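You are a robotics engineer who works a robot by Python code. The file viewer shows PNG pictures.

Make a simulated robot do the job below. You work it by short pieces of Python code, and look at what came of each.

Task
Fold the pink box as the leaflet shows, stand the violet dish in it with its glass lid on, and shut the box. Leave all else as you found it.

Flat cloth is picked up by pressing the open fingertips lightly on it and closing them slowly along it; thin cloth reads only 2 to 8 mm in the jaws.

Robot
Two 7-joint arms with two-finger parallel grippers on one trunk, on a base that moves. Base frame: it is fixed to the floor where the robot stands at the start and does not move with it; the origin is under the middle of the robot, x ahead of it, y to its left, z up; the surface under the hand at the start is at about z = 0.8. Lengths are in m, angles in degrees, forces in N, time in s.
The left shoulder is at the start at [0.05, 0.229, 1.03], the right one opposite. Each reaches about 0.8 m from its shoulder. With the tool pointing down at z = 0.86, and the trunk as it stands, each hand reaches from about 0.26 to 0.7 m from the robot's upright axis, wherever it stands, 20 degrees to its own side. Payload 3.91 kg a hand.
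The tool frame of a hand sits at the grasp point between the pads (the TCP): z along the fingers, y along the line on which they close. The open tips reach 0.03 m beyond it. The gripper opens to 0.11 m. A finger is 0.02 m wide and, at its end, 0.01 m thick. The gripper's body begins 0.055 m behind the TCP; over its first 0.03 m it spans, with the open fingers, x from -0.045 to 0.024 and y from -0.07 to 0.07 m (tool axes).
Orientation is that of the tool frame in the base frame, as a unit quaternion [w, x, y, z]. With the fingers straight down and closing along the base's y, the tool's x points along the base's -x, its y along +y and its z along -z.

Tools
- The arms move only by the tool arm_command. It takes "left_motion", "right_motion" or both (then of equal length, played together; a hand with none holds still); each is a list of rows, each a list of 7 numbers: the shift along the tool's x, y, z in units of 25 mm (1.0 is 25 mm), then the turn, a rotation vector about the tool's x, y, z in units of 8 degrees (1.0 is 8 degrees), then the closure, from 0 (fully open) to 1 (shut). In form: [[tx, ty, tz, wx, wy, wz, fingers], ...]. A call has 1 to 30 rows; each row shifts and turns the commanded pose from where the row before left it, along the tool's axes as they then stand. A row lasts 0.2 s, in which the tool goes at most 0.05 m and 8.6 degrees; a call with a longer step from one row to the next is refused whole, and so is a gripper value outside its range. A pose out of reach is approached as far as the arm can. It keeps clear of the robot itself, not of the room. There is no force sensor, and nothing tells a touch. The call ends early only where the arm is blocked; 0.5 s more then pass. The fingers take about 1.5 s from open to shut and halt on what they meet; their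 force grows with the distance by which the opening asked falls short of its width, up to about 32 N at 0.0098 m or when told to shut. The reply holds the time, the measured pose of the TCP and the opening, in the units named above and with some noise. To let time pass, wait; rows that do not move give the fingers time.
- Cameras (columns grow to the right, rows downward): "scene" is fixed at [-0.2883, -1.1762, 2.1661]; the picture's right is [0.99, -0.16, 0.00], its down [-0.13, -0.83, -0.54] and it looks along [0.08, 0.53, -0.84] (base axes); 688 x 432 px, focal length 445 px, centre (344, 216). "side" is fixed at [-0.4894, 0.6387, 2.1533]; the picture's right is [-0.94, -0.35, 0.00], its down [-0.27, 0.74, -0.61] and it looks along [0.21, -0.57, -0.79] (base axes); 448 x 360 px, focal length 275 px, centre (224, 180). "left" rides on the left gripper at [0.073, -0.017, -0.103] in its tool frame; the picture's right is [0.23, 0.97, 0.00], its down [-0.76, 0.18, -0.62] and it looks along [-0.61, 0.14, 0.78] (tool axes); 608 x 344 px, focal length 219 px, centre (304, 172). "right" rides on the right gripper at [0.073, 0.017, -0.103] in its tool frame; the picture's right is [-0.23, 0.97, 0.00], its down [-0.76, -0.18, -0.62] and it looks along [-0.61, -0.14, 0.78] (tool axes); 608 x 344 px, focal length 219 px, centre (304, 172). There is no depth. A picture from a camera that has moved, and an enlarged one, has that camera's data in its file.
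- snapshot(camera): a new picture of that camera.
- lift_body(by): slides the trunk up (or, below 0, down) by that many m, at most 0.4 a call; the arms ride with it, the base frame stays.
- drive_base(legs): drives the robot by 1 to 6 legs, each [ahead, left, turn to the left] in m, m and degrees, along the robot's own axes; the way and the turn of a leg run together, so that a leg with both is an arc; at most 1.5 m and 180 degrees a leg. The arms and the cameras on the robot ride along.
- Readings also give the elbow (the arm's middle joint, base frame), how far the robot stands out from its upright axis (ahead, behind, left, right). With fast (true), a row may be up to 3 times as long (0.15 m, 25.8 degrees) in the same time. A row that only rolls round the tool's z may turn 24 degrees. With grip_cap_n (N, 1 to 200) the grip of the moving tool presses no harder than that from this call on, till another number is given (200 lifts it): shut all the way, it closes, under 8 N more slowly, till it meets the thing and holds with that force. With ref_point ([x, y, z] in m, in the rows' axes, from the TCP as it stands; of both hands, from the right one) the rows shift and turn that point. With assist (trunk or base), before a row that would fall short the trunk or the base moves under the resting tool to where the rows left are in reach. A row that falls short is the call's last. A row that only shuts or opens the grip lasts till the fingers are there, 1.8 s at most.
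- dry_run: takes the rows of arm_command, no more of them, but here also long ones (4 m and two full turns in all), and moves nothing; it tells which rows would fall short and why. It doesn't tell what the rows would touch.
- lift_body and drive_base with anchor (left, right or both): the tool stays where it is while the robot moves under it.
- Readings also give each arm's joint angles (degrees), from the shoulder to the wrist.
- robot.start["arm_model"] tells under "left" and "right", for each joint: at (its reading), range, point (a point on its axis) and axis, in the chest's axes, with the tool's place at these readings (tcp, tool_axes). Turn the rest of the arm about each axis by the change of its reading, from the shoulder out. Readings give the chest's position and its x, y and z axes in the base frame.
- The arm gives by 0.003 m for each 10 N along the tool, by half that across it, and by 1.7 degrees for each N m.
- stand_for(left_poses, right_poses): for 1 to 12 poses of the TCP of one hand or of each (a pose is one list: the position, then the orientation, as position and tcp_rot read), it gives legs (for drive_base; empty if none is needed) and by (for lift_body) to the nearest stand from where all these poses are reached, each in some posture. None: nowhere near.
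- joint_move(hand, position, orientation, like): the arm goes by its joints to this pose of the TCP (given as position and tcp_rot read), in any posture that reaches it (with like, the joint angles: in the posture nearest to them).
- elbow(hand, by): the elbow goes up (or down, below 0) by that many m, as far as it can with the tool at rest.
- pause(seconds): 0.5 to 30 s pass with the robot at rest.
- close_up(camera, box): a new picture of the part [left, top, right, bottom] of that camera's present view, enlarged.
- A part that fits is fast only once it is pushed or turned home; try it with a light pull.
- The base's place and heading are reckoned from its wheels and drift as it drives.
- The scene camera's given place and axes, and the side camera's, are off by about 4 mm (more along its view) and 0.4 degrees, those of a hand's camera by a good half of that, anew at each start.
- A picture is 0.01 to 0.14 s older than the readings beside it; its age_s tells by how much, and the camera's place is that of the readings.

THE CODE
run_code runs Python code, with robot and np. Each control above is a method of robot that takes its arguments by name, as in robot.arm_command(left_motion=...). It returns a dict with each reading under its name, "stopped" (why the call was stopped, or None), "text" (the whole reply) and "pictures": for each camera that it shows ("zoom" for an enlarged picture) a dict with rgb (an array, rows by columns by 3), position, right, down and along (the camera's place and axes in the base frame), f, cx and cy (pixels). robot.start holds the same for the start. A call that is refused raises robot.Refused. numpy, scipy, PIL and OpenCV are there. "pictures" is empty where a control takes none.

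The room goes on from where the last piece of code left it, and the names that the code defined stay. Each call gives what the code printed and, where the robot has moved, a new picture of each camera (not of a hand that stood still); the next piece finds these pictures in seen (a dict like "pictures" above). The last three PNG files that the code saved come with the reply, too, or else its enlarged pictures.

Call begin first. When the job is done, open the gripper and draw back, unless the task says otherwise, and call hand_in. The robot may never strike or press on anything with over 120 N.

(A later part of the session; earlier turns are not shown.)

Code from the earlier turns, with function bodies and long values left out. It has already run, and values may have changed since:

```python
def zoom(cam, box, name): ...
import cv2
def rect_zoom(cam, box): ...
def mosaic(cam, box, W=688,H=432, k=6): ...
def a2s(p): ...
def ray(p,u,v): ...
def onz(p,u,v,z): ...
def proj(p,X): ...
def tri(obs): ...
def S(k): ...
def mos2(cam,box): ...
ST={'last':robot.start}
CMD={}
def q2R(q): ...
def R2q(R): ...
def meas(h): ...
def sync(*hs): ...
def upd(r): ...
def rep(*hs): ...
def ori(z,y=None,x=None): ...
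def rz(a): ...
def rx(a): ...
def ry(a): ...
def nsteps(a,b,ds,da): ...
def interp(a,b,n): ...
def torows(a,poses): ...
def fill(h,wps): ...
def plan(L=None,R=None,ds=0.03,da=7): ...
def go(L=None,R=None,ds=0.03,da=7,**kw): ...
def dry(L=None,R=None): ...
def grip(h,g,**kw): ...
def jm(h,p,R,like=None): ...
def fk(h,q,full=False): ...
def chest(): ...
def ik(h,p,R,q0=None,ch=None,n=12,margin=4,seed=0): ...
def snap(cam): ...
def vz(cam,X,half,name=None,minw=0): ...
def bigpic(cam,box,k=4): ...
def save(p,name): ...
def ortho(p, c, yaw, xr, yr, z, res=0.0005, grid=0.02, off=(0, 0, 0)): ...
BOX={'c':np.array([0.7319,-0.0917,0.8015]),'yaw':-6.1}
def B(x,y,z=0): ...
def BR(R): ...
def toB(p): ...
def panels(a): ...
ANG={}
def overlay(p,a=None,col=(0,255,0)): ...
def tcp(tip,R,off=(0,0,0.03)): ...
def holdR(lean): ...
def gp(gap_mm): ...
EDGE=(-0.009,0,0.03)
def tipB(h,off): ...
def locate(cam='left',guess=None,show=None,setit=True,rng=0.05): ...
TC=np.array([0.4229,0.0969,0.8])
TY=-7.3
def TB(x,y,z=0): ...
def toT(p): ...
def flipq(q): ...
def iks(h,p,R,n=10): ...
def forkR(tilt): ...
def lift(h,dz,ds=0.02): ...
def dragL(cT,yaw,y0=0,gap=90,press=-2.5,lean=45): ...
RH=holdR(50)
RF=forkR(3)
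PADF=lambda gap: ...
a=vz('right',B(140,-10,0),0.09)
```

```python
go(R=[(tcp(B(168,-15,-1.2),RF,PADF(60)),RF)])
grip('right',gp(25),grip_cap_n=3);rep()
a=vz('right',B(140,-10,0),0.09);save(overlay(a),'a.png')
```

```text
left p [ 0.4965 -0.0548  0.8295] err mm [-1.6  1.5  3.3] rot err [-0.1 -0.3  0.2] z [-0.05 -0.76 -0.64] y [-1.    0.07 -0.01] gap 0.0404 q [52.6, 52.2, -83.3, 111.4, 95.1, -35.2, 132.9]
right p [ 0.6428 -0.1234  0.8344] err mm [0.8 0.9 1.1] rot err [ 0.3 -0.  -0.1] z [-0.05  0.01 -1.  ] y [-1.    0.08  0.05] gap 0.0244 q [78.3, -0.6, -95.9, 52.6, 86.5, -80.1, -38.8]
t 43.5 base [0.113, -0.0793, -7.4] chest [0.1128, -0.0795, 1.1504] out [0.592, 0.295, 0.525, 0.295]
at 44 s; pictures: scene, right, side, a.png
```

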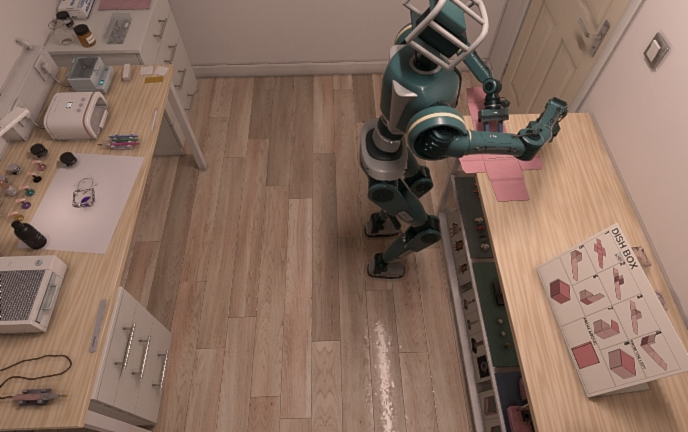

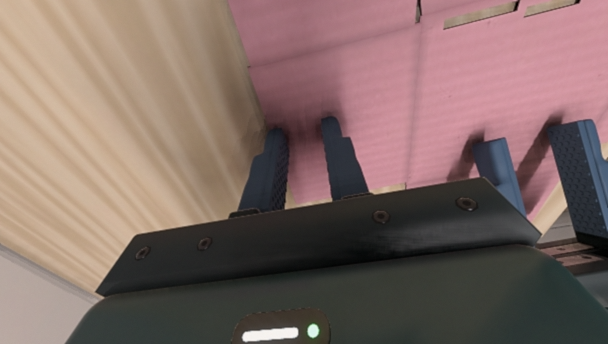

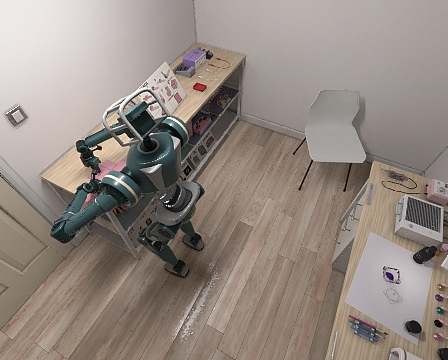

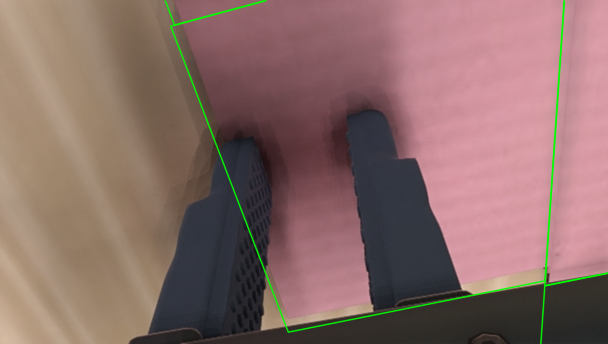

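```python
lift('right',0.012);grip('right',0,grip_cap_n=200)
locate();print(tipB('left',EDGE))
RF=forkR(1.2)
go(R=[(tcp(B(168,-20,8),RF,PADF(110)),RF),(tcp(B(168,-20,-3),RF,PADF(110)),RF)],ds=0.01);print(tipB('right',PADF(110)))
a=vz('right',B(160,-20,0),0.04);save(overlay(a),'a.png')
for x in (164,162,160):
    go(R=[(tcp(B(x,-20,-3),RF,PADF(110)),RF)]);print(x,tipB('right',PADF(110)))
    locate(setit=False)
a=vz('right',B(160,-20,0),0.04);save(overlay(a),'b.png')
```

```text
box [ 0.5002 -0.0988] -4.95 slot dist 0.073 shift [-3.7 -0.1  0. ]
[-7.  26.3  0.3]
[166.7 -18.7  -2.5]
164 [163.6 -19.8  -3.3]
slot pairs found 0 1
162 [162.5 -20.   -3.6]
slot pairs found 0 1
160 [160.  -19.5  -2.4]
slot pairs found 0 1
at 49 s; pictures: scene, right, side, a.png, b.png
```

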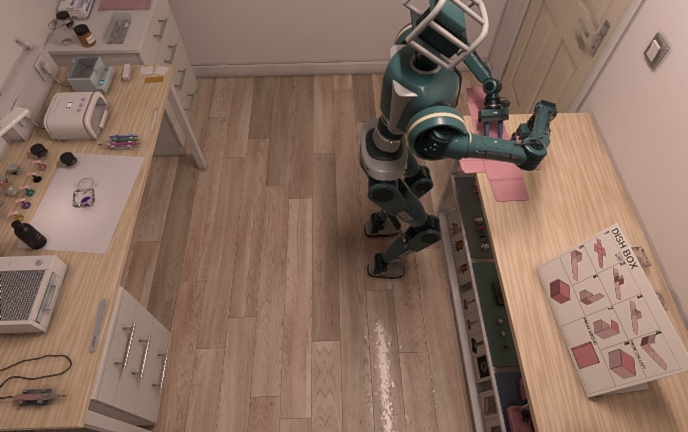

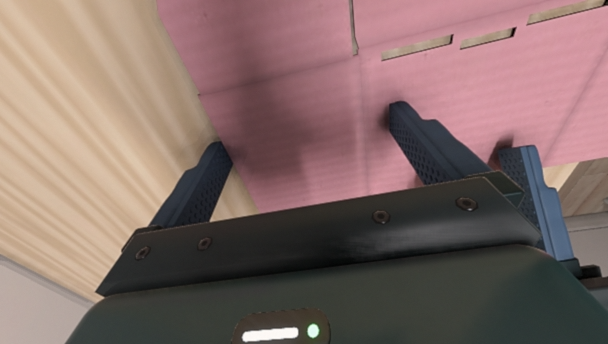

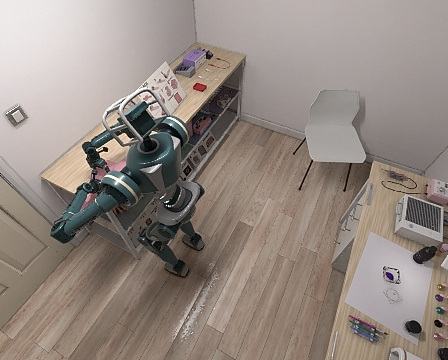

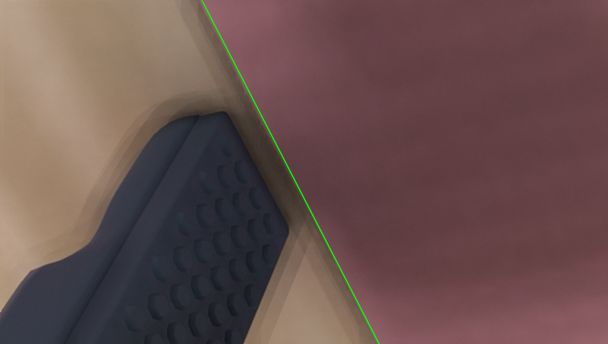

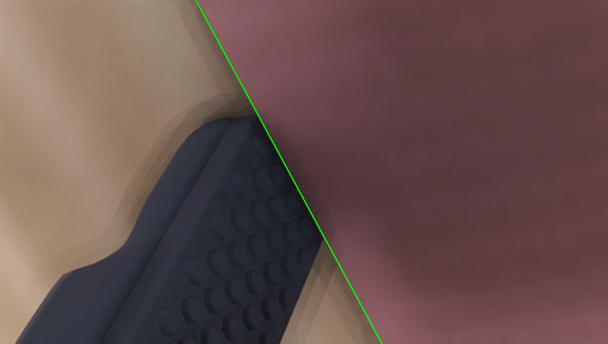

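```python
go(R=[(tcp(B(159.5,-20,0),RF,PADF(110)),RF),(tcp(B(159,-20,5),RF,PADF(110)),RF),(tcp(B(157.5,-20,14),RF,PADF(110)),RF)],ds=0.003);print(tipB('right',PADF(110)))
a=vz('right',B(130,-20,10),0.08);save(overlay(a),'a.png')
a=snap('left');save(overlay(a),'b.png')
```

```text
[159.6 -20.3  13.4]
at 51 s; pictures: scene, right, side, a.png, b.png
```

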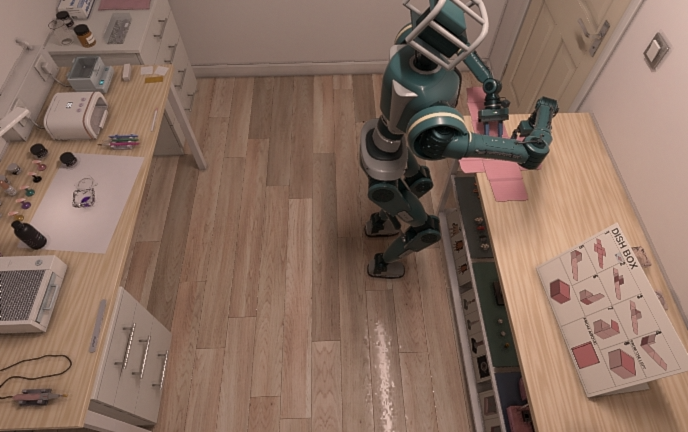

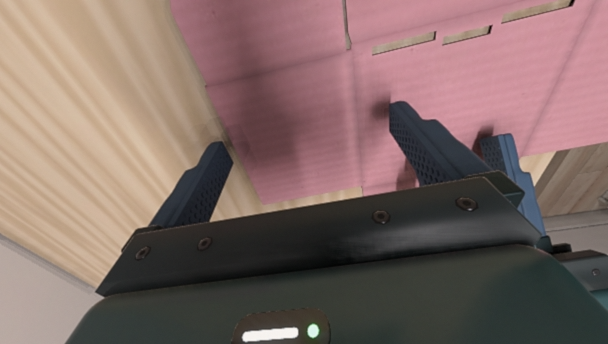

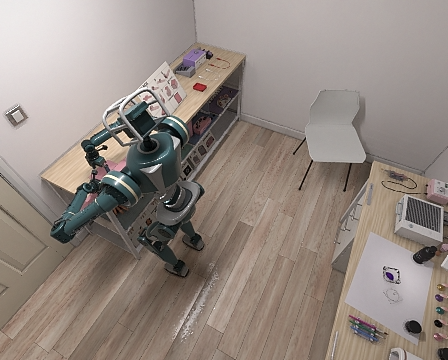

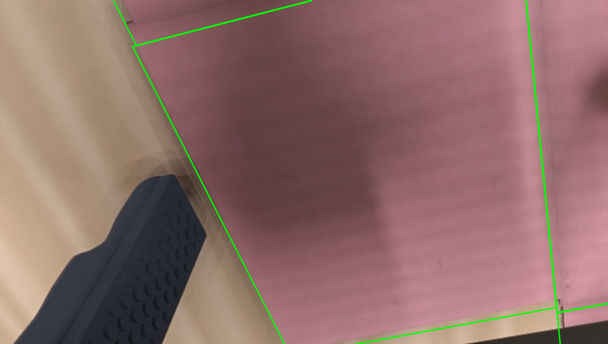

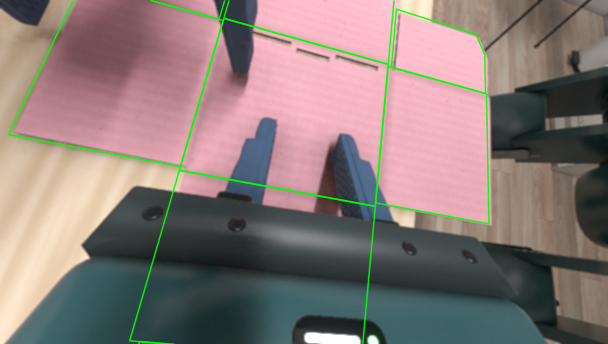

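```python
go(R=[(tcp(B(172,-20,14),RF,PADF(110)),RF)]);
RF=forkR(4)
go(R=[(tcp(B(170,-20,10),RF,PADF(60)),RF,gp(60))]);grip('right',gp(60))
locate()
RF=forkR(4)
for z in (2,-2,-4,-6,-4,-3):
    go(R=[(tcp(B(167,-20,z),RF,PADF(60)),RF)]); a=tipB('right',PADF(60)); upd(robot.pause(seconds=0.5)); print(z,a,tipB('right',PADF(60)),ST['last']['chest position'])
rep()
```

```text
box [ 0.497  -0.0983] -5.53 slot dist 0.0728 shift [-3.3  0.3  0. ]
2 [167.2 -21.5   2.1] [167.  -21.1   2.1] [0.1129, -0.0795, 1.1508]
-2 [167.4 -20.1  -1.2] [167.4 -20.2  -1.2] [0.1129, -0.0795, 1.1508]
-4 [169.  -19.4  -1.2] [169.  -19.4  -1.2] [0.1125, -0.0796, 1.1508]
-6 [168.8 -19.3  -1.2] [168.9 -19.3  -1.2] [0.1124, -0.0794, 1.1508]
-4 [168.7 -19.3  -1.2] [168.8 -19.4  -1.2] [0.1127, -0.0794, 1.1508]
-3 [168.5 -19.4  -1.1] [167.1 -18.9  -1.7] [0.1129, -0.0795, 1.1508]
left p [ 0.4966 -0.0548  0.8295] err mm [-1.5  1.5  3.3] rot err [ 0.  -0.2  0.1] z [-0.05 -0.76 -0.64] y [-1.    0.07 -0.  ] gap 0.0404 q [52.6, 52.2, -83.4, 111.3, 95.1, -35.2, 132.9]
right p [ 0.6336 -0.1306  0.8332] err mm [0.  1.  1.2] rot err [ 0.1 -0.3  0.2] z [-0.06  0.01 -1.  ] y [-0.99  0.09  0.07] gap 0.06 q [77.7, 1.6, -95.0, 55.7, 85.8, -80.9, -37.0]
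t 58.3 base [0.113, -0.0793, -7.4] chest [0.1129, -0.0795, 1.1508] out [0.587, 0.295, 0.525, 0.295]
at 58 s; pictures: scene, right, side, 137_zoom.png
```

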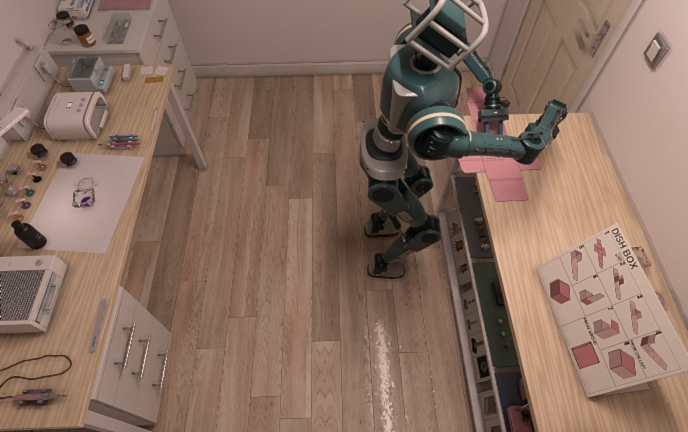

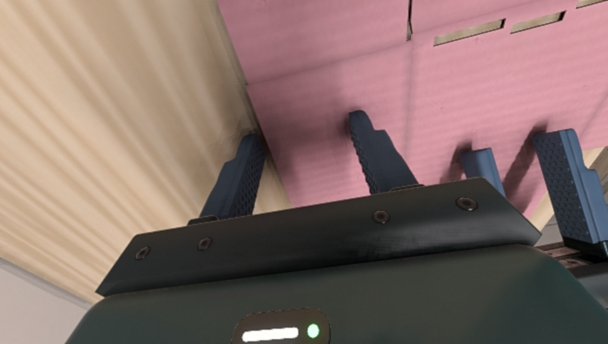

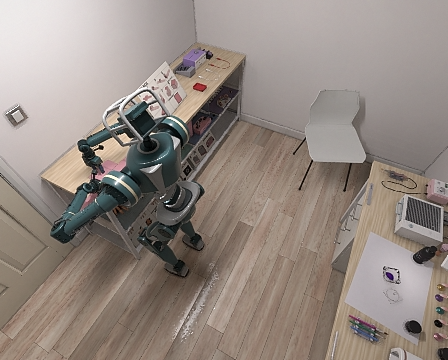

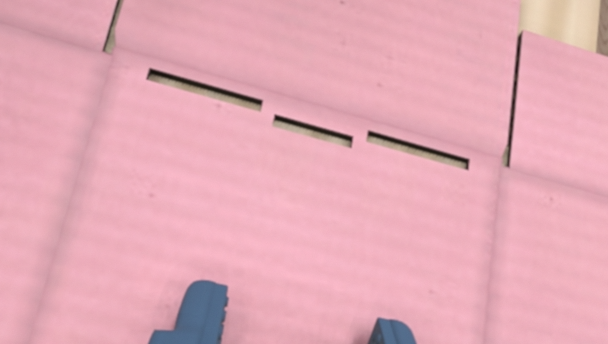

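```python
a=vz('right',B(160,-20,0),0.03);save(a,'a.png')
grip('right',gp(46),grip_cap_n=4);rep('right');print(tipB('right',PADF(ST['last']['right_finger_gap']*1000)))
locate(setit=False)
a=vz('right',B(160,-20,0),0.03);save(a,'b.png')
```

```text
right p [ 0.6353 -0.1317  0.8322] err mm [ 1.7 -0.1  0.2] rot err [-0.1 -0.2  0. ] z [-0.07  0.   -1.  ] y [-0.99  0.1   0.07] gap 0.0464 q [77.6, 1.6, -95.0, 55.5, 85.8, -81.0, -37.1]
t 60.1 base [0.113, -0.0793, -7.4] chest [0.1129, -0.0796, 1.1508] out [0.587, 0.295, 0.525, 0.295]
[162.1 -20.   -2.3]
box [ 0.4953 -0.0979] -5.73 slot dist 0.0728 shift [-1.7  0.2  0. ]
at 60 s; pictures: scene, right, side, a.png, b.png
```

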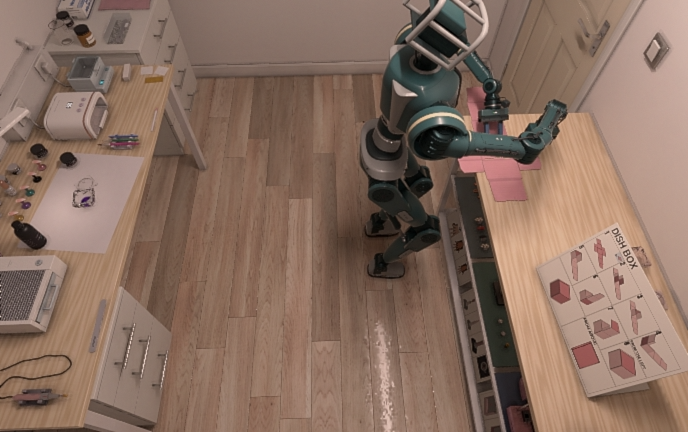

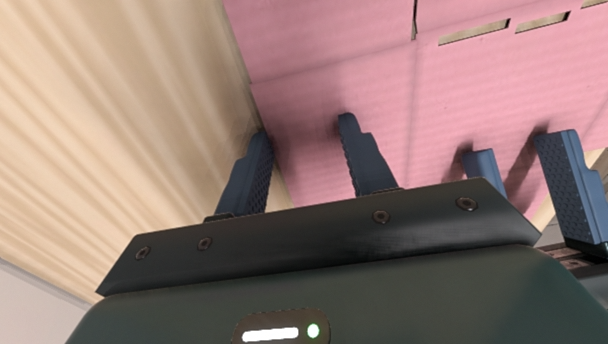

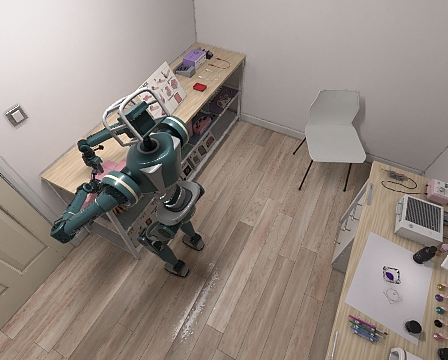

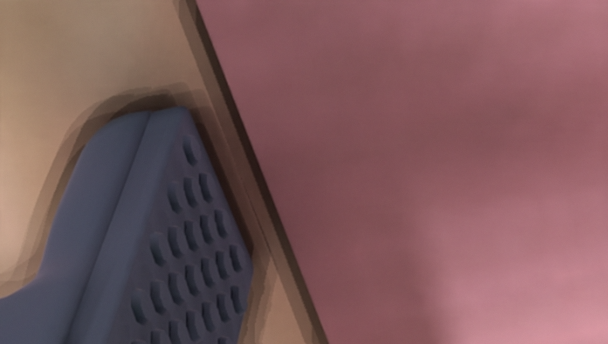

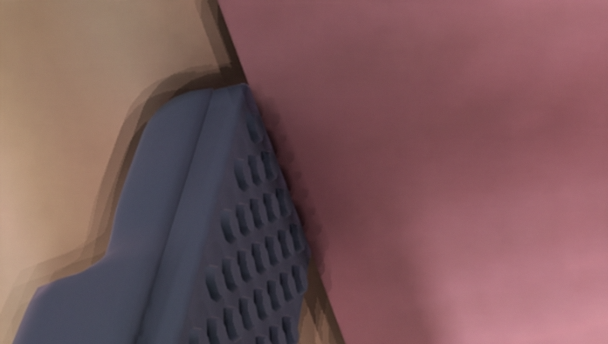

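```python
p0=CMD['right'][0].copy()
go(R=[(p0+[0,0,0.003],None,gp(42)),(p0+[0,0,0.008],None,gp(38)),(p0+[0,0,0.016],None,gp(36))],ds=0.003);rep('right');print(tipB('right',PADF(ST['last']['right_finger_gap']*1000)))
locate(setit=False)
a=vz('right',B(160,-20,10),0.04);save(a,'a.png');save(overlay(snap('left')),'b.png')
```

```text
right p [ 0.6358 -0.1317  0.8485] err mm [ 2.2 -0.1  0.5] rot err [-0.1 -0.   0. ] z [-0.07  0.   -1.  ] y [-0.99  0.1   0.07] gap 0.0351 q [79.0, 2.0, -94.0, 56.9, 86.3, -82.8, -36.2]
t 61.8 base [0.113, -0.0793, -7.4] chest [0.1129, -0.0795, 1.1508] out [0.587, 0.295, 0.525, 0.295]
[156.8 -20.   14.4]
box [ 0.4922 -0.0973] -6.03 slot dist 0.0726 shift [-4.8  0.5  0. ]
at 62 s; pictures: scene, right, side, a.png, b.png
```

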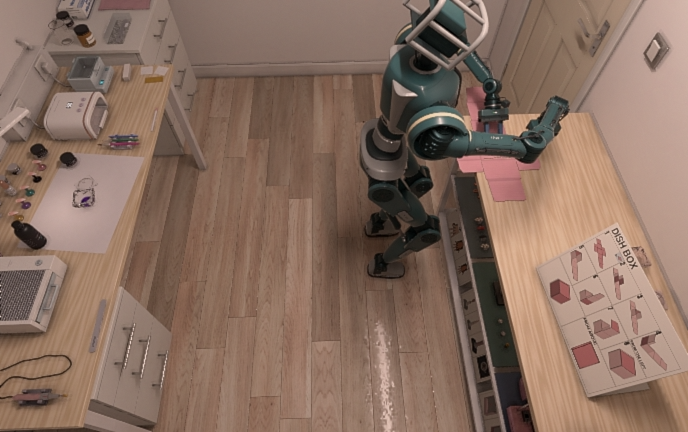

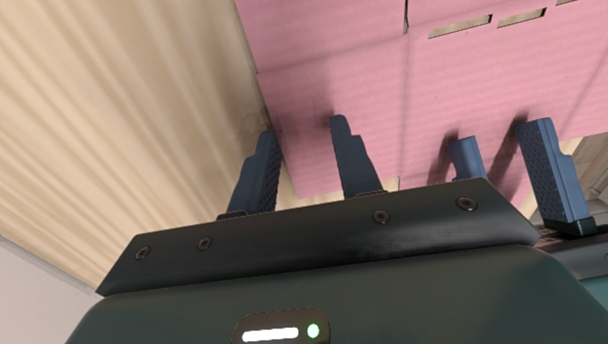

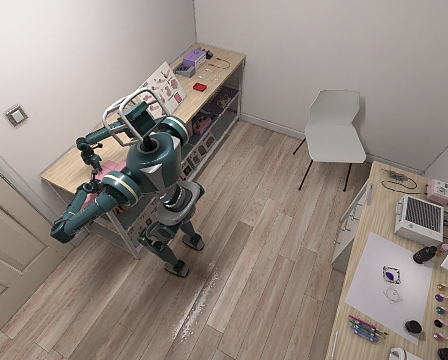

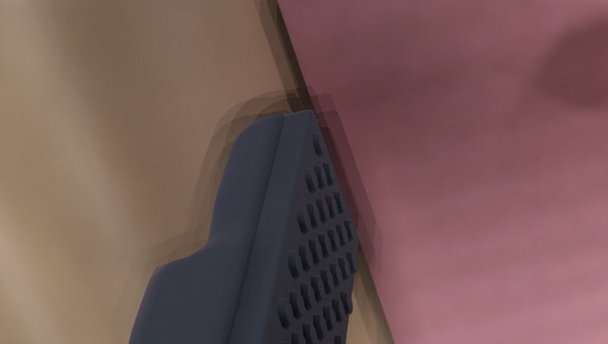

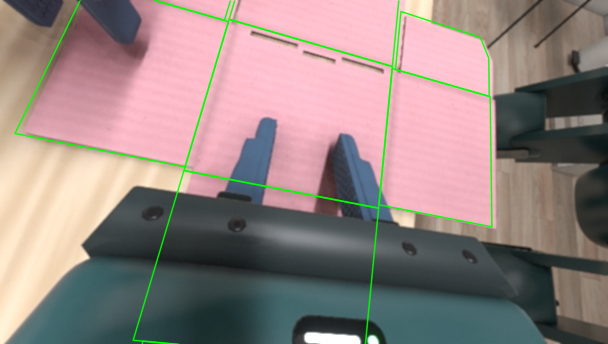

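```python
def handboxes(h,gap):
    g=gap/2;cy=-17 if h=='left' else 17;bx={}
    for s,n in ((1,'p'),(-1,'m')):
        for k,(t,z0,z1) in enumerate(((10,10,30),(17,-25,10),(21,-55,-25))):
            y=sorted((s*g,s*(g+t)));bx[f'f{n}{k}']=((-10,y[0],z0),(10,y[1],z1))
    w=max(70,g+21)
    bx['rail']=((-45,-w,-85),(24,w,-55));bx['body']=((-48,-62,-140),(35,62,-85))
    bx['cam']=((35,cy-18,-125),(93,cy+18,-88));bx['wrist']=((-50,-50,-240),(50,50,-140))
    return {k:(np.array(a,float),np.array(b,float)) for k,(a,b) in bx.items()}
def sdbox(P,lo,hi):
    q=np.abs(P-(lo+hi)/2)-(hi-lo)/2
    return np.linalg.norm(np.maximum(q,0),axis=1)+np.minimum(q.max(1),0)
def polypts(P,step=4):
    out=[]
    for i in range(1,len(P)-1):
        a,b,c=P[0],P[i],P[i+1];n=int(max(np.linalg.norm(b-a),np.linalg.norm(c-a),np.linalg.norm(c-b))/step)+1
        u,v=np.meshgrid(np.arange(n+1),np.arange(n+1));m=u+v<=n
        out.append(a+np.outer(u[m]/n,b-a)+np.outer(v[m]/n,c-a))
    return np.vstack(out)
def boxpts(lo,hi,step=8):
    G=np.stack(np.meshgrid(*[np.linspace(a,b,int((b-a)/step)+2) for a,b in zip(lo,hi)]),-1).reshape(-1,3)
    return G[((G==lo)|(G==hi)).any(1)]
def clear(h,p,R,gap,ang=None,other=None,lim=8):
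    bx=handboxes(h,gap);res=[]
    obst={n:BOX['c']+polypts(P)@rz(BOX['yaw']).T/1000 for n,P in panels(ANG if ang is None else ang).items()}
    if other is not None:
        oh='left' if h=='right' else 'right';po,Ro,go_=other
        for n,(lo,hi) in handboxes(oh,go_).items(): obst['O'+n]=po+boxpts(lo,hi)@Ro.T/1000
    for n,Wp in obst.items():
        Lp=(Wp-p)@R*1000
        d={k:sdbox(Lp,*b).min() for k,b in bx.items()};k=min(d,key=d.get)
        if d[k]<(lim+12 if n[0]=='O' else lim): res.append(f'{n}:{k}={d[k]:.0f}')
    d={}
    for k,b in bx.items():
        Tp=((p+boxpts(*b)@R.T/1000)-TC)@rz(TY)*1000
        d[k]=sdbox(Tp,np.array([0,-2000,-30]),np.array([550,0,0.5])).min()
    k=min(d,key=d.get)
    if d[k]<lim: res.append(f'table:{k}={d[k]:.0f}')
    return res
def cur(h): return (CMD[h][0],CMD[h][1],110*(1-CMD[h][2]))
lift('right',0.08);grip('right',1,grip_cap_n=200)
lift('left',0.03)
r=upd(robot.drive_base(legs=[[-0.08,0,0]],anchor='left'));sync('right');rep()
locate();print(toT(BOX['c']))
def nearpose(th,r=72,y=5,pitch=None):
    # closed fingertip under the near flap at flap angle th
    d=np.array([0.45,0.62,-0.62]);d/=np.linalg.norm(d)
    R=ry(max(0,th-60)*0.3)@ori(d,x=[0,0,1])
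    u=np.array([-np.cos(np.radians(th)),0,np.sin(np.radians(th))]);n=np.array([-u[2],0,u[0]])
    off=np.interp(th,[0,30,60,130],[38,24,13,12])
    tip=np.array([-67,y,0])+u*r+n*off
    return tcp(B(*tip),BR(R)),BR(R)
LH=(tcp(B(15,25,-3),holdR(50),EDGE),holdR(50),30)
for th in (0,15,30,45,60,75,90,105,120):
    p,R=nearpose(th);print(th,toB(p),clear('right',p,R,0,{'near':th},LH),clear('left',*LH,{'near':th}))
iks('right',*nearpose(0));iks('right',*nearpose(110))
```

```text
left p [ 0.4964 -0.055   0.8586] err mm [-1.7  1.3  2.4] rot err [ 0.4 -0.3  0.4] z [-0.05 -0.76 -0.65] y [-1.    0.07 -0.  ] gap 0.0404 q [58.1, 45.1, -77.5, 97.1, 105.2, -45.5, 125.7]
right p [ 0.5525 -0.1208  0.9283] err mm [0. 0. 0.] rot err [0. 0. 0.] z [-0.07  0.01 -1.  ] y [-0.99  0.1   0.07] gap 0.0002 q [87.1, 4.0, -91.3, 62.2, 91.4, -89.6, -33.5]
t 67.1 base [0.0306, -0.0692, -7.1] chest [0.035, -0.0672, 1.1502] out [0.586, 0.295, 0.502, 0.295]
box [ 0.4928 -0.0985] -6.19 slot dist 0.0729 shift [-4.1 -0.6  0. ]
[  94.2 -184.9    3. ]
0 [-152.7  -13.9  -19.1] ['near:fp2=-8', 'nearear:rail=-14'] ['base:fp0=-2', 'table:fp0=-1']
15 [-158.3  -13.9    7.6] ['near:fp1=-5', 'nearear:rail=-11'] ['base:fp0=-2', 'table:fp0=-1']
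30 [-155.1  -13.9   34.1] ['near:fp1=-4', 'nearear:rail=-6'] ['base:fp0=-2', 'table:fp0=-1']
45 [-144.7  -13.9   56.7] ['near:fp1=-2', 'nearear:rail=-2'] ['base:fp0=-2', 'table:fp0=-1']
60 [-128.   -13.9   74.7] ['near:fp1=-3', 'nearear:rail=1'] ['base:fp0=-2', 'table:fp0=-1']
75 [-110.2  -13.9   86.1] ['near:fp1=-0', 'nearear:rail=4'] ['base:fp0=-2', 'table:fp0=-1']
90 [-90.1 -13.9  92.8] ['near:fp0=1', 'nearear:rail=7'] ['base:fp0=-2', 'table:fp0=-1']
105 [-69.2 -13.9  94.3] ['near:fp0=1'] ['base:fp0=-2', 'table:fp0=-1']
120 [-48.7 -13.9  90.6] ['near:fp0=2'] ['base:fp0=-2', 'table:fp0=-1']
   [  64.   32. -121.  124.  -12.  -48.  -98.] [ 0.274 -0.48   1.02 ] flip [168.  48.  82.]
   [  65.   32. -122.  124.  -12.  -48.  -96.] [ 0.277 -0.478  1.024] flip [168.  48.  84.]
   [-11.  20. -40. 124.  17. -53. 168.] [ 0.005 -0.386  0.856] flip [-163.   53.  -12.]
   [ -21.    5.  -28.  124. -160.   58.  -33.] [-0.039 -0.307  0.854] flip [ 20. -58. 147.]
   [ -25.   -4.  -22.  124. -160.   62.  -44.] [-0.053 -0.258  0.862] flip [ 20. -62. 136.]
   [ -23.   -0.  -25.  124. -160.   61.  -39.] [-0.048 -0.278  0.858] flip [ 20. -61. 141.]
   [  94.   33. -118.  120.   47.  -28. -117.] [ 0.306 -0.485  1.161] flip [-133.   28.   63.]
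   [ 115.   17. -142.  120.    1.  -16.  -53.] [ 0.324 -0.411  1.262] flip [-179.   16.  127.]
   [  10.   -5.  -21.  120. -151.   97.  -15.] [ 0.133 -0.275  0.85 ] flip [ 29. -97. 165.]
   [  38.   30.  -56.  120. -130.   67.   20.] [ 0.217 -0.464  0.94 ] flip [  50.  -67. -160.]
   [  37.   29.  -55.  120. -130.   68.   19.] [ 0.214 -0.459  0.934] flip [  50.  -68. -161.]
   [  42.   32.  -60.  120. -129.   64.   23.] [ 0.225 -0.473  0.954] flip [  51.  -64. -157.]
at 67 s; pictures: scene, right, left, side, 171_zoom.png
```

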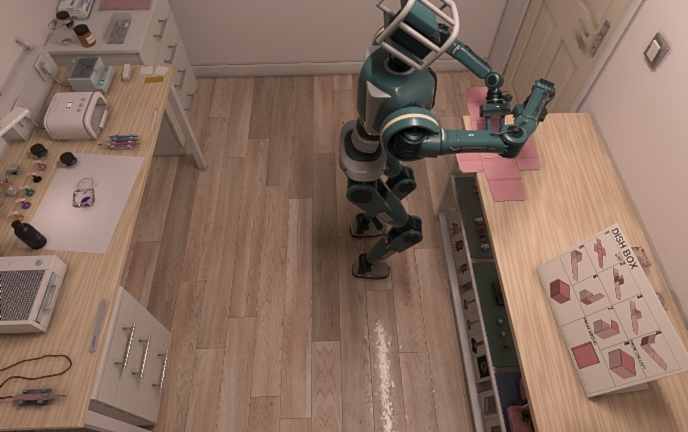

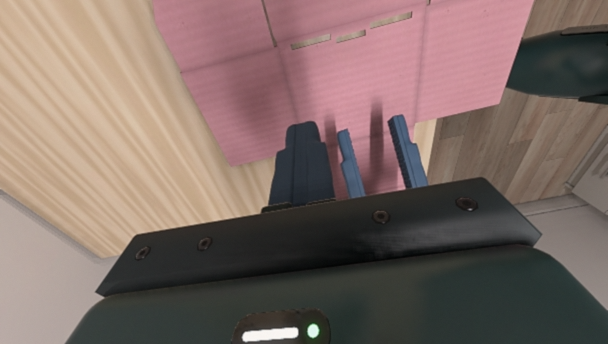

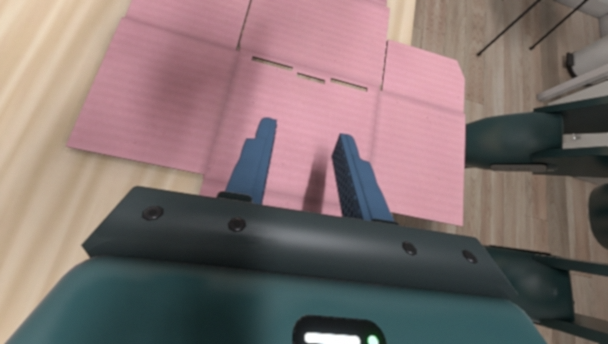

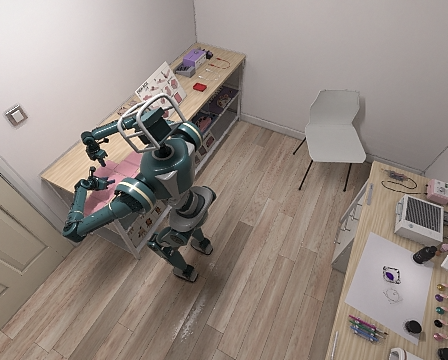

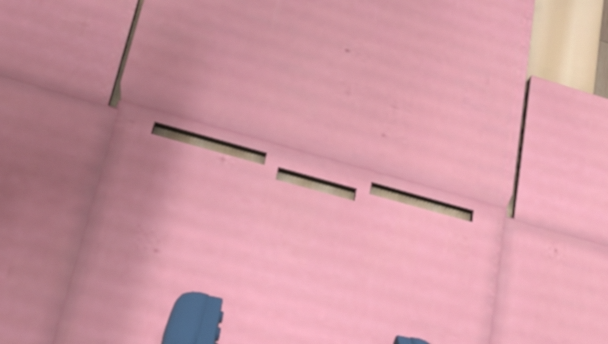

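```python
def nearpose(th,r=76,y=10):
    d=np.array([0.5,0.6,-0.62]);d/=np.linalg.norm(d)
    R=ori(d,x=[1,0,0.3])
    u=np.array([-np.cos(np.radians(th)),0,np.sin(np.radians(th))]);n=np.array([-u[2],0,u[0]])
    off=np.interp(th,[0,30,60,90,130],[45,24,11,9,10])
    tip=np.array([-67,y,0])+u*(r-np.interp(th,[60,100],[0,6]))+n*off
    return tcp(B(*tip),BR(R)),BR(R)
LH=(tcp(B(15,25,-3),holdR(50),EDGE),holdR(50),30)
for th in (0,15,30,45,60,75,90,105,120):
    p,R=nearpose(th);print(th,toB(p),clear('right',p,R,0,{'near':th},LH))
iks('right',*nearpose(0));print();iks('right',*nearpose(110))
```

```text
0 [-158.    -8.1  -26.3] ['near:fm1=0', 'nearear:rail=-1']
15 [-164.4   -8.1    5. ] ['near:fm1=3', 'nearear:rail=6']
30 [-159.9   -8.1   35.9] ['near:fm1=2', 'nearear:rail=8']
45 [-148.2   -8.1   60. ] ['near:fm1=3']
60 [-129.6   -8.1   79. ] ['near:fm0=0']
75 [-110.8   -8.1   87.3] ['near:fp0=1']
90 [-91.   -8.1  90.2] ['near:fp0=-0']
105 [-73.   -8.1  88.7] ['near:fp0=0']
120 [-55.5  -8.1  84.1] ['near:fp0=1']
   [  53.   33. -113.  123.  -13.  -52.  -53.] [ 0.246 -0.48   0.982] flip [167.  52. 127.]
   [  53.   33. -112.  123.  -13.  -52.  -53.] [ 0.245 -0.48   0.981] flip [167.  52. 127.]
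   [ -19.   11.  -35.  123.   13.  -52. -148.] [-0.033 -0.338  0.855] flip [-167.   52.   32.]

   [  75.   35. -105.  126.   18.  -47.  -62.] [ 0.288 -0.494  1.076] flip [-162.   47.  118.]
   [  96.   26. -128.  126.    7.  -42.  -33.] [ 0.324 -0.457  1.17 ] flip [-173.   42.  147.]
   [  15.   18.  -43.  126. -156.   70.   55.] [ 0.138 -0.396  0.866] flip [  24.  -70. -125.]
   [   8.    9.  -34.  126. -158.   75.   43.] [ 0.108 -0.344  0.847] flip [  22.  -75. -137.]
   [  11.   13.  -38.  126.   23.  -73. -132.] [ 0.12  -0.366  0.853] flip [-157.   73.   48.]
at 67 s; pictures: none, as the robot has not moved
```

```python
BOX['c'][2]=0.803
go(L=[(tcp(B(15,25,12),holdR(50),EDGE),holdR(50),gp(34))]);grip('left',gp(34))
go(L=[(tcp(B(15,25,-4),holdR(50),EDGE),holdR(50))],ds=0.01)
p,R=nearpose(0,r=80)
X=rz(BOX['yaw'])[:,0];Y=rz(BOX['yaw'])[:,1];Z=np.array([0,0,1.])
go(R=[(CMD['right'][0]-0.12*Y+0.04*Z,)])
jm('right',p-0.02*X+0.14*Z-0.03*Y,R,like=[75,35,-105,126,10,-50,-60]);rep()
dry(R=[(p-0.025*X+0.03*Z,R),(p-0.025*X,R),(p,R)]+[nearpose(t) for t in (30,60,90,120)])
```

```text
Traceback (most recent call last):
  File "code28", line 8, in <module>
    jm('right',p-0.02*X+0.14*Z-0.03*Y,R,like=[75,35,-105,126,10,-50,-60]);rep()
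    ~~^^^^^^^^^^^^^^^^^^^^^^^^^^^^^^^^^^^^^^^^^^^^^^^^^^^^^^^^^^^^^^^^^^^
  File "code6", line 73, in jm
    r=upd(robot.joint_move(hand=h,position=[float(x) for x in p],orientation=R2q(R),**kw)); CMD[h]=[np.array(p,float),R,CMD[h][2]]
          ~~~~~~~~~~~~~~~~^^^^^^^^^^^^^^^^^^^^^^^^^^^^^^^^^^^^^^^^^^^^^^^^^^^^^^^^^^^^^^^
Refused: it found no way there; nothing moved
at 71 s; pictures: scene, right, left, side
```

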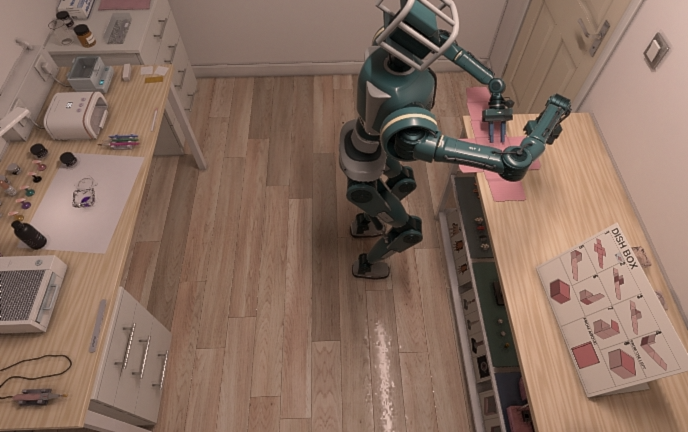

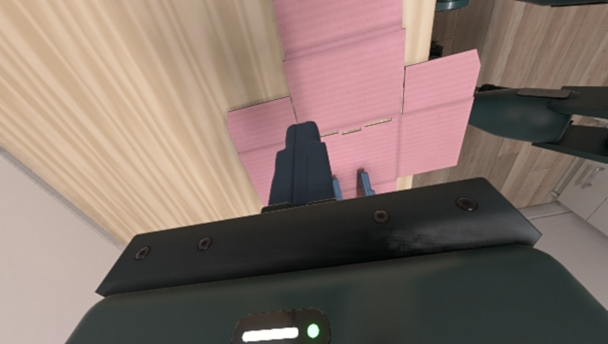

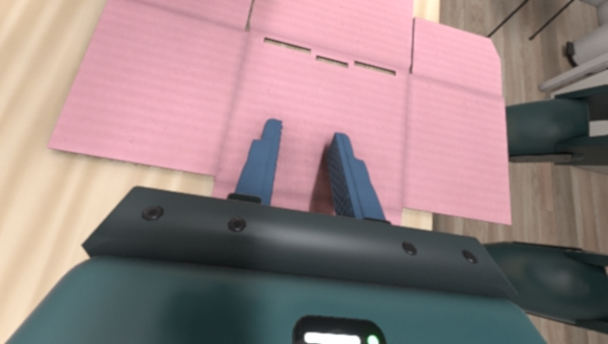

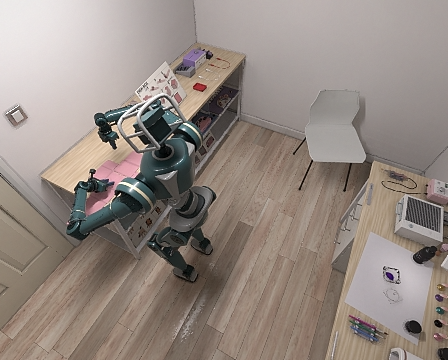

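```python
rep()
dry(R=[(p+0.14*Z+0.12*X-0.1*Y,R),(p-0.02*X+0.10*Z,R),(p-0.025*X+0.03*Z,R),(p-0.025*X,R),(p,R)]+[nearpose(t) for t in (30,60,90,120)])
c,C=chest();print(C.T@(p-0.02*X-0.19*R[:,2]-c))
```

```text
left p [ 0.5122 -0.0581  0.8298] err mm [-0.1  0.1  4.6] rot err [-0.1 -0.3  0.2] z [-0.08 -0.76 -0.64] y [-0.99  0.1  -0.  ] gap 0.0339 q [55.4, 40.9, -76.2, 88.6, 108.4, -47.7, 116.7]
right p [ 0.5394 -0.2386  0.9676] err mm [-0.2  1.5 -0.7] rot err [-0.1 -0.1 -0.1] z [-0.07  0.   -1.  ] y [-0.99  0.1   0.07] gap 0.0002 q [90.6, 23.5, -89.4, 76.8, 93.4, -93.5, -38.2]
t 71.0 base [0.0305, -0.0692, -7.1] chest [0.0331, -0.068, 1.1489] out [0.588, 0.295, 0.486, 0.396]
every row is in reach
[ 0.1846 -0.1    -0.2542]
at 71 s; pictures: scene, side
```

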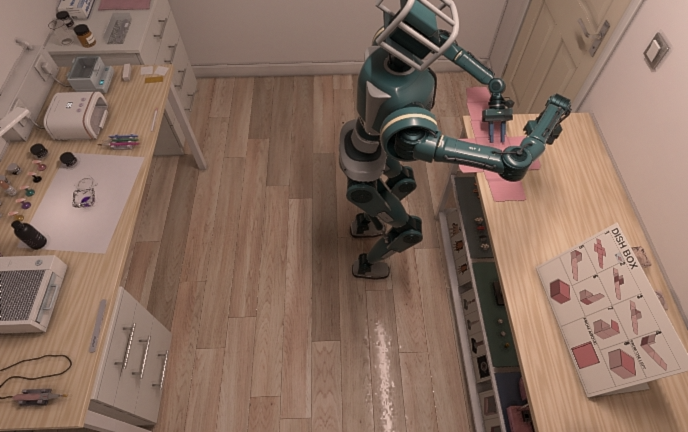

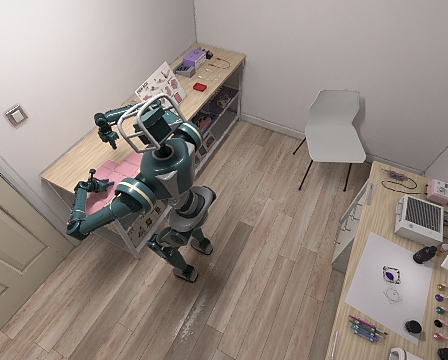

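```python
ok=go(R=[(p+0.14*Z+0.12*X-0.1*Y,R),(p-0.02*X+0.10*Z,R)]);rep('right')
if ok: ok=go(R=[(p-0.02*X+0.03*Z,R),(p-0.02*X,R),(p,R)],ds=0.015);rep()
```

```text
right p [ 0.313  -0.0879  0.874 ] err mm [ 2.  -1.  -2.7] rot err [-0.  -0.2 -0.1] z [ 0.57  0.54 -0.62] y [ 0.1  -0.79 -0.6 ] gap 0.0002 q [53.6, 34.9, -101.5, 140.3, 1.0, -66.6, -64.9]
t 75.6 base [0.0305, -0.0692, -7.1] chest [0.0331, -0.0681, 1.1488] out [0.529, 0.295, 0.486, 0.453]
left p [ 0.5121 -0.058   0.8298] err mm [-0.2  0.2  4.6] rot err [-0.1 -0.3  0.2] z [-0.08 -0.76 -0.64] y [-0.99  0.1  -0.  ] gap 0.0339 q [55.6, 40.9, -76.4, 88.5, 108.6, -47.6, 116.6]
right p [ 0.3306 -0.09    0.777 ] err mm [-0.2 -1.   0.3] rot err [ 0.  -0.2  0.1] z [ 0.57  0.54 -0.62] y [ 0.1  -0.79 -0.6 ] gap 0.0002 q [45.3, 35.2, -104.8, 123.4, -11.2, -51.1, -61.5]
t 77.8 base [0.0304, -0.0692, -7.1] chest [0.0329, -0.068, 1.1487] out [0.528, 0.295, 0.486, 0.456]
at 78 s; pictures: scene, right, side
```

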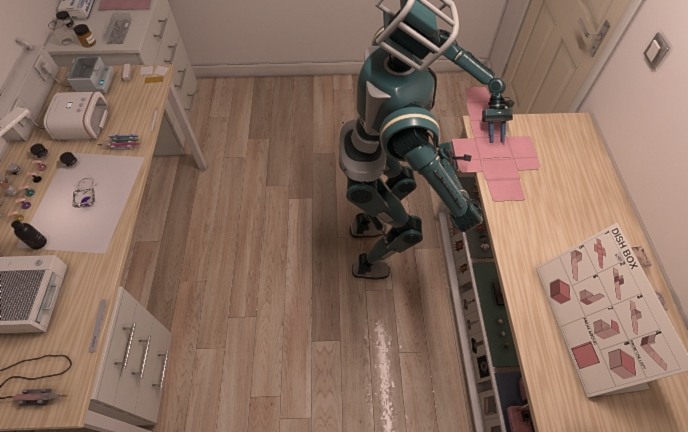

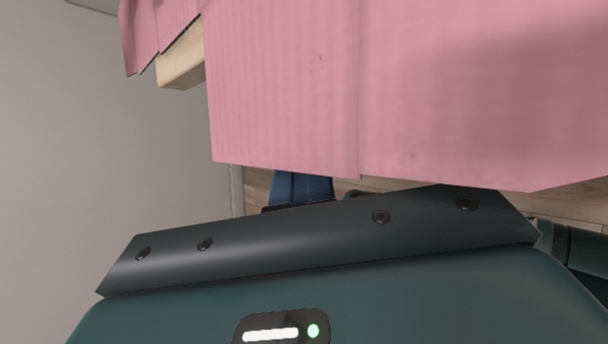

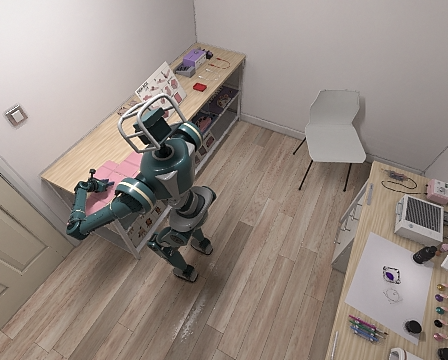

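```python
go(R=[nearpose(t,r=80) for t in (10,20,30,40)]+[nearpose(t,r=77) for t in (50,60)],ds=0.01);rep()
locate(setit=False)
save(overlay(snap('left'),{'near':60}),'a.png')
```

```text
left p [ 0.5121 -0.0579  0.8298] err mm [-0.2  0.3  4.6] rot err [-0.1 -0.3  0.2] z [-0.08 -0.76 -0.64] y [-0.99  0.1  -0.  ] gap 0.0339 q [55.5, 40.9, -76.4, 88.5, 108.6, -47.6, 116.6]
right p [ 0.3632 -0.0939  0.8827] err mm [ 0.6 -1.4 -0.1] rot err [-0.2 -0.1 -0.1] z [ 0.56  0.54 -0.62] y [ 0.1  -0.79 -0.6 ] gap 0.0002 q [61.2, 36.5, -99.0, 134.7, 10.9, -58.3, -66.5]
t 81.3 base [0.0305, -0.0692, -7.1] chest [0.0329, -0.068, 1.1487] out [0.528, 0.295, 0.486, 0.459]
box [ 0.4898 -0.0982] -5.96 slot dist 0.0734 shift [-3.  -0.1  0. ]
at 81 s; pictures: scene, right, side, a.png
```

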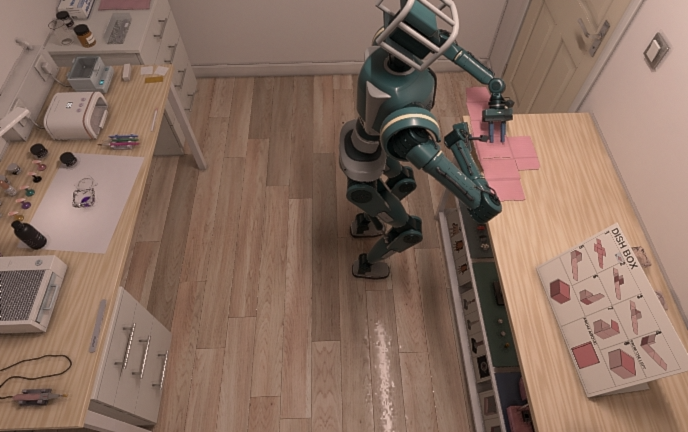

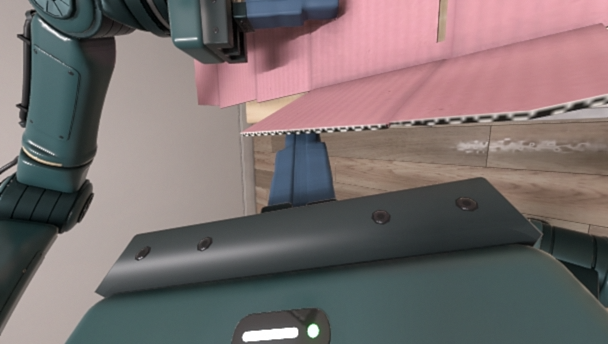

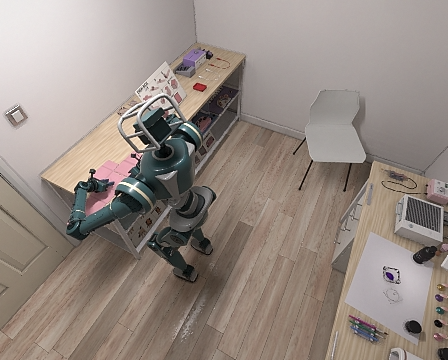

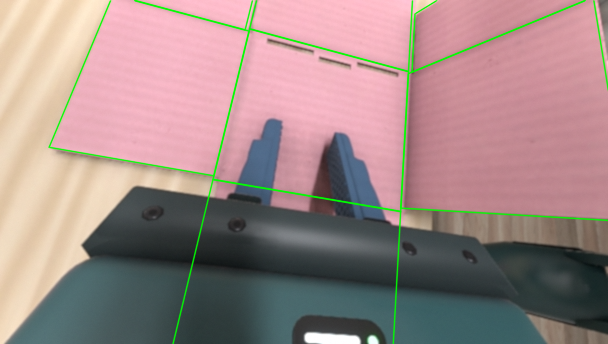

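```python
locate()
go(R=[nearpose(t,r=77) for t in (70,80,90,100,105)],ds=0.01);upd(robot.pause(seconds=0.5))
save(overlay(snap('left'),{'near':105}),'a.png')
go(R=[nearpose(t,r=77) for t in (90,75,60,50)],ds=0.012);upd(robot.pause(seconds=1))
def fan(p,key,angs,base=None):
    im=np.ascontiguousarray(p['rgb'].copy());cols=[(0,255,0),(0,0,255),(255,255,0),(0,255,255),(255,0,0),(0,0,0)]
    for i,a in enumerate(angs):
        P=panels({**(ANG if base is None else base),key:a})[key];Wp=np.array([B(*x) for x in P]);uv=proj(p,Wp)-0.5
        cv2.polylines(im,[np.int32(uv*16)],True,cols[i%6],1,cv2.LINE_AA,4);cv2.putText(im,str(a),(5,15+15*i),0,0.5,cols[i%6],1)
    return im
save(fan(snap('left'),'near',(60,70,80,90)),'b.png')
```

```text
box [ 0.4898 -0.0982] -5.96 slot dist 0.0734 shift [-3.  -0.1  0. ]
at 87 s; pictures: scene, right, side, a.png, b.png
```

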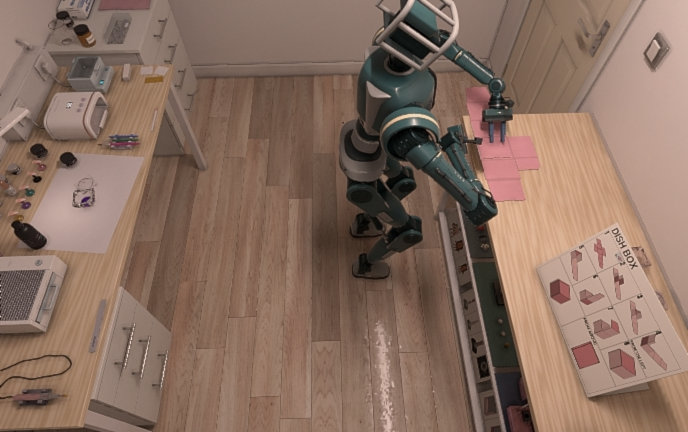

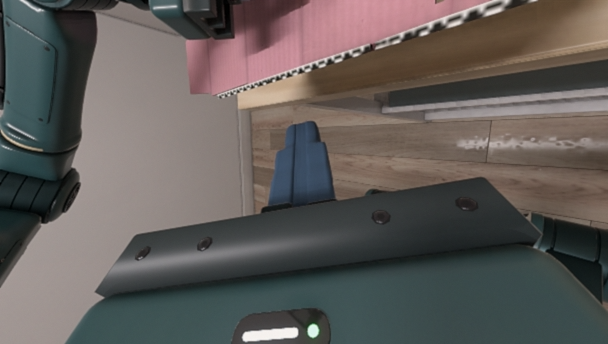

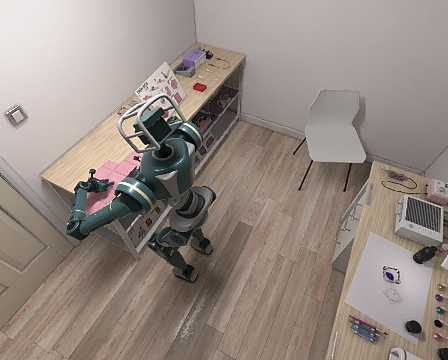

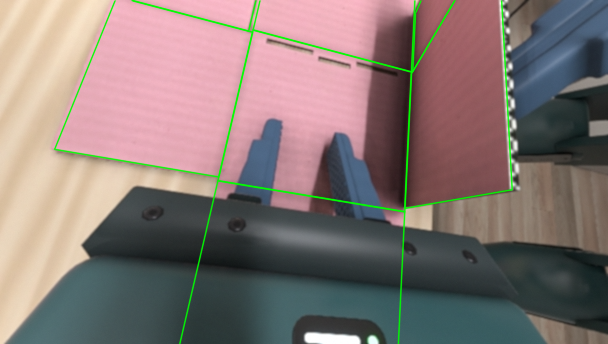

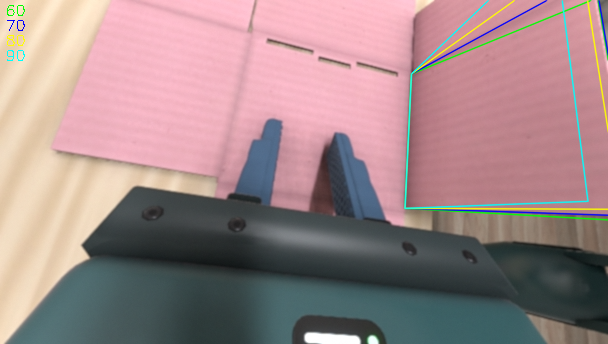

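```python
def edge_angle(p,uv,key,i0,i1,rng=(0,180),base=None):
    "angle of hinge key for which edge i0-i1 of that panel passes through pixel uv"
    o,d=ray(p,*uv);best=[]
    for a in np.arange(*rng,0.25):
        P=panels({**(ANG if base is None else base),key:a})[key];A,Bb=B(*P[i0]),B(*P[i1]);n=np.cross(d,Bb-A);best.append((abs((A-o)@n)/np.linalg.norm(n),a))
    return min(best)[1]
print(edge_angle(seen['right'],(400,38),'near',1,2,(30,120)),edge_angle(seen['right'],(220,96),'near',1,2,(30,120)))
for th in (120,128,135):
    p,R=nearpose(th,r=77);print(th,clear('right',p,R,0,{'near':th},cur('left')),clear('left',*cur('left'),{'near':th}))
go(R=[nearpose(t,r=77) for t in (65,80,95,110,120,128)],ds=0.01);upd(robot.pause(seconds=1.5))
save(fan(snap('left'),'near',(120,125,130,135)),'a.png')
go(R=[nearpose(t,r=77) for t in (115,100,85,70)],ds=0.012);upd(robot.pause(seconds=1))
save(fan(snap('left'),'near',(80,85,90,95)),'b.png')
upd(robot.pause(seconds=10))
save(fan(snap('left'),'near',(80,85,90,95)),'c.png')
```

```text
69.75 69.75
120 ['near:fp0=1'] ['base:fp0=-3', 'table:fp0=-2']
128 ['near:fp0=2'] ['base:fp0=-3', 'near:fp2=8', 'table:fp0=-2']
135 ['near:fp0=2'] ['base:fp0=-3', 'near:fp2=1', 'table:fp0=-2']
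at 105 s; pictures: scene, right, side, a.png, b.png, c.png
```

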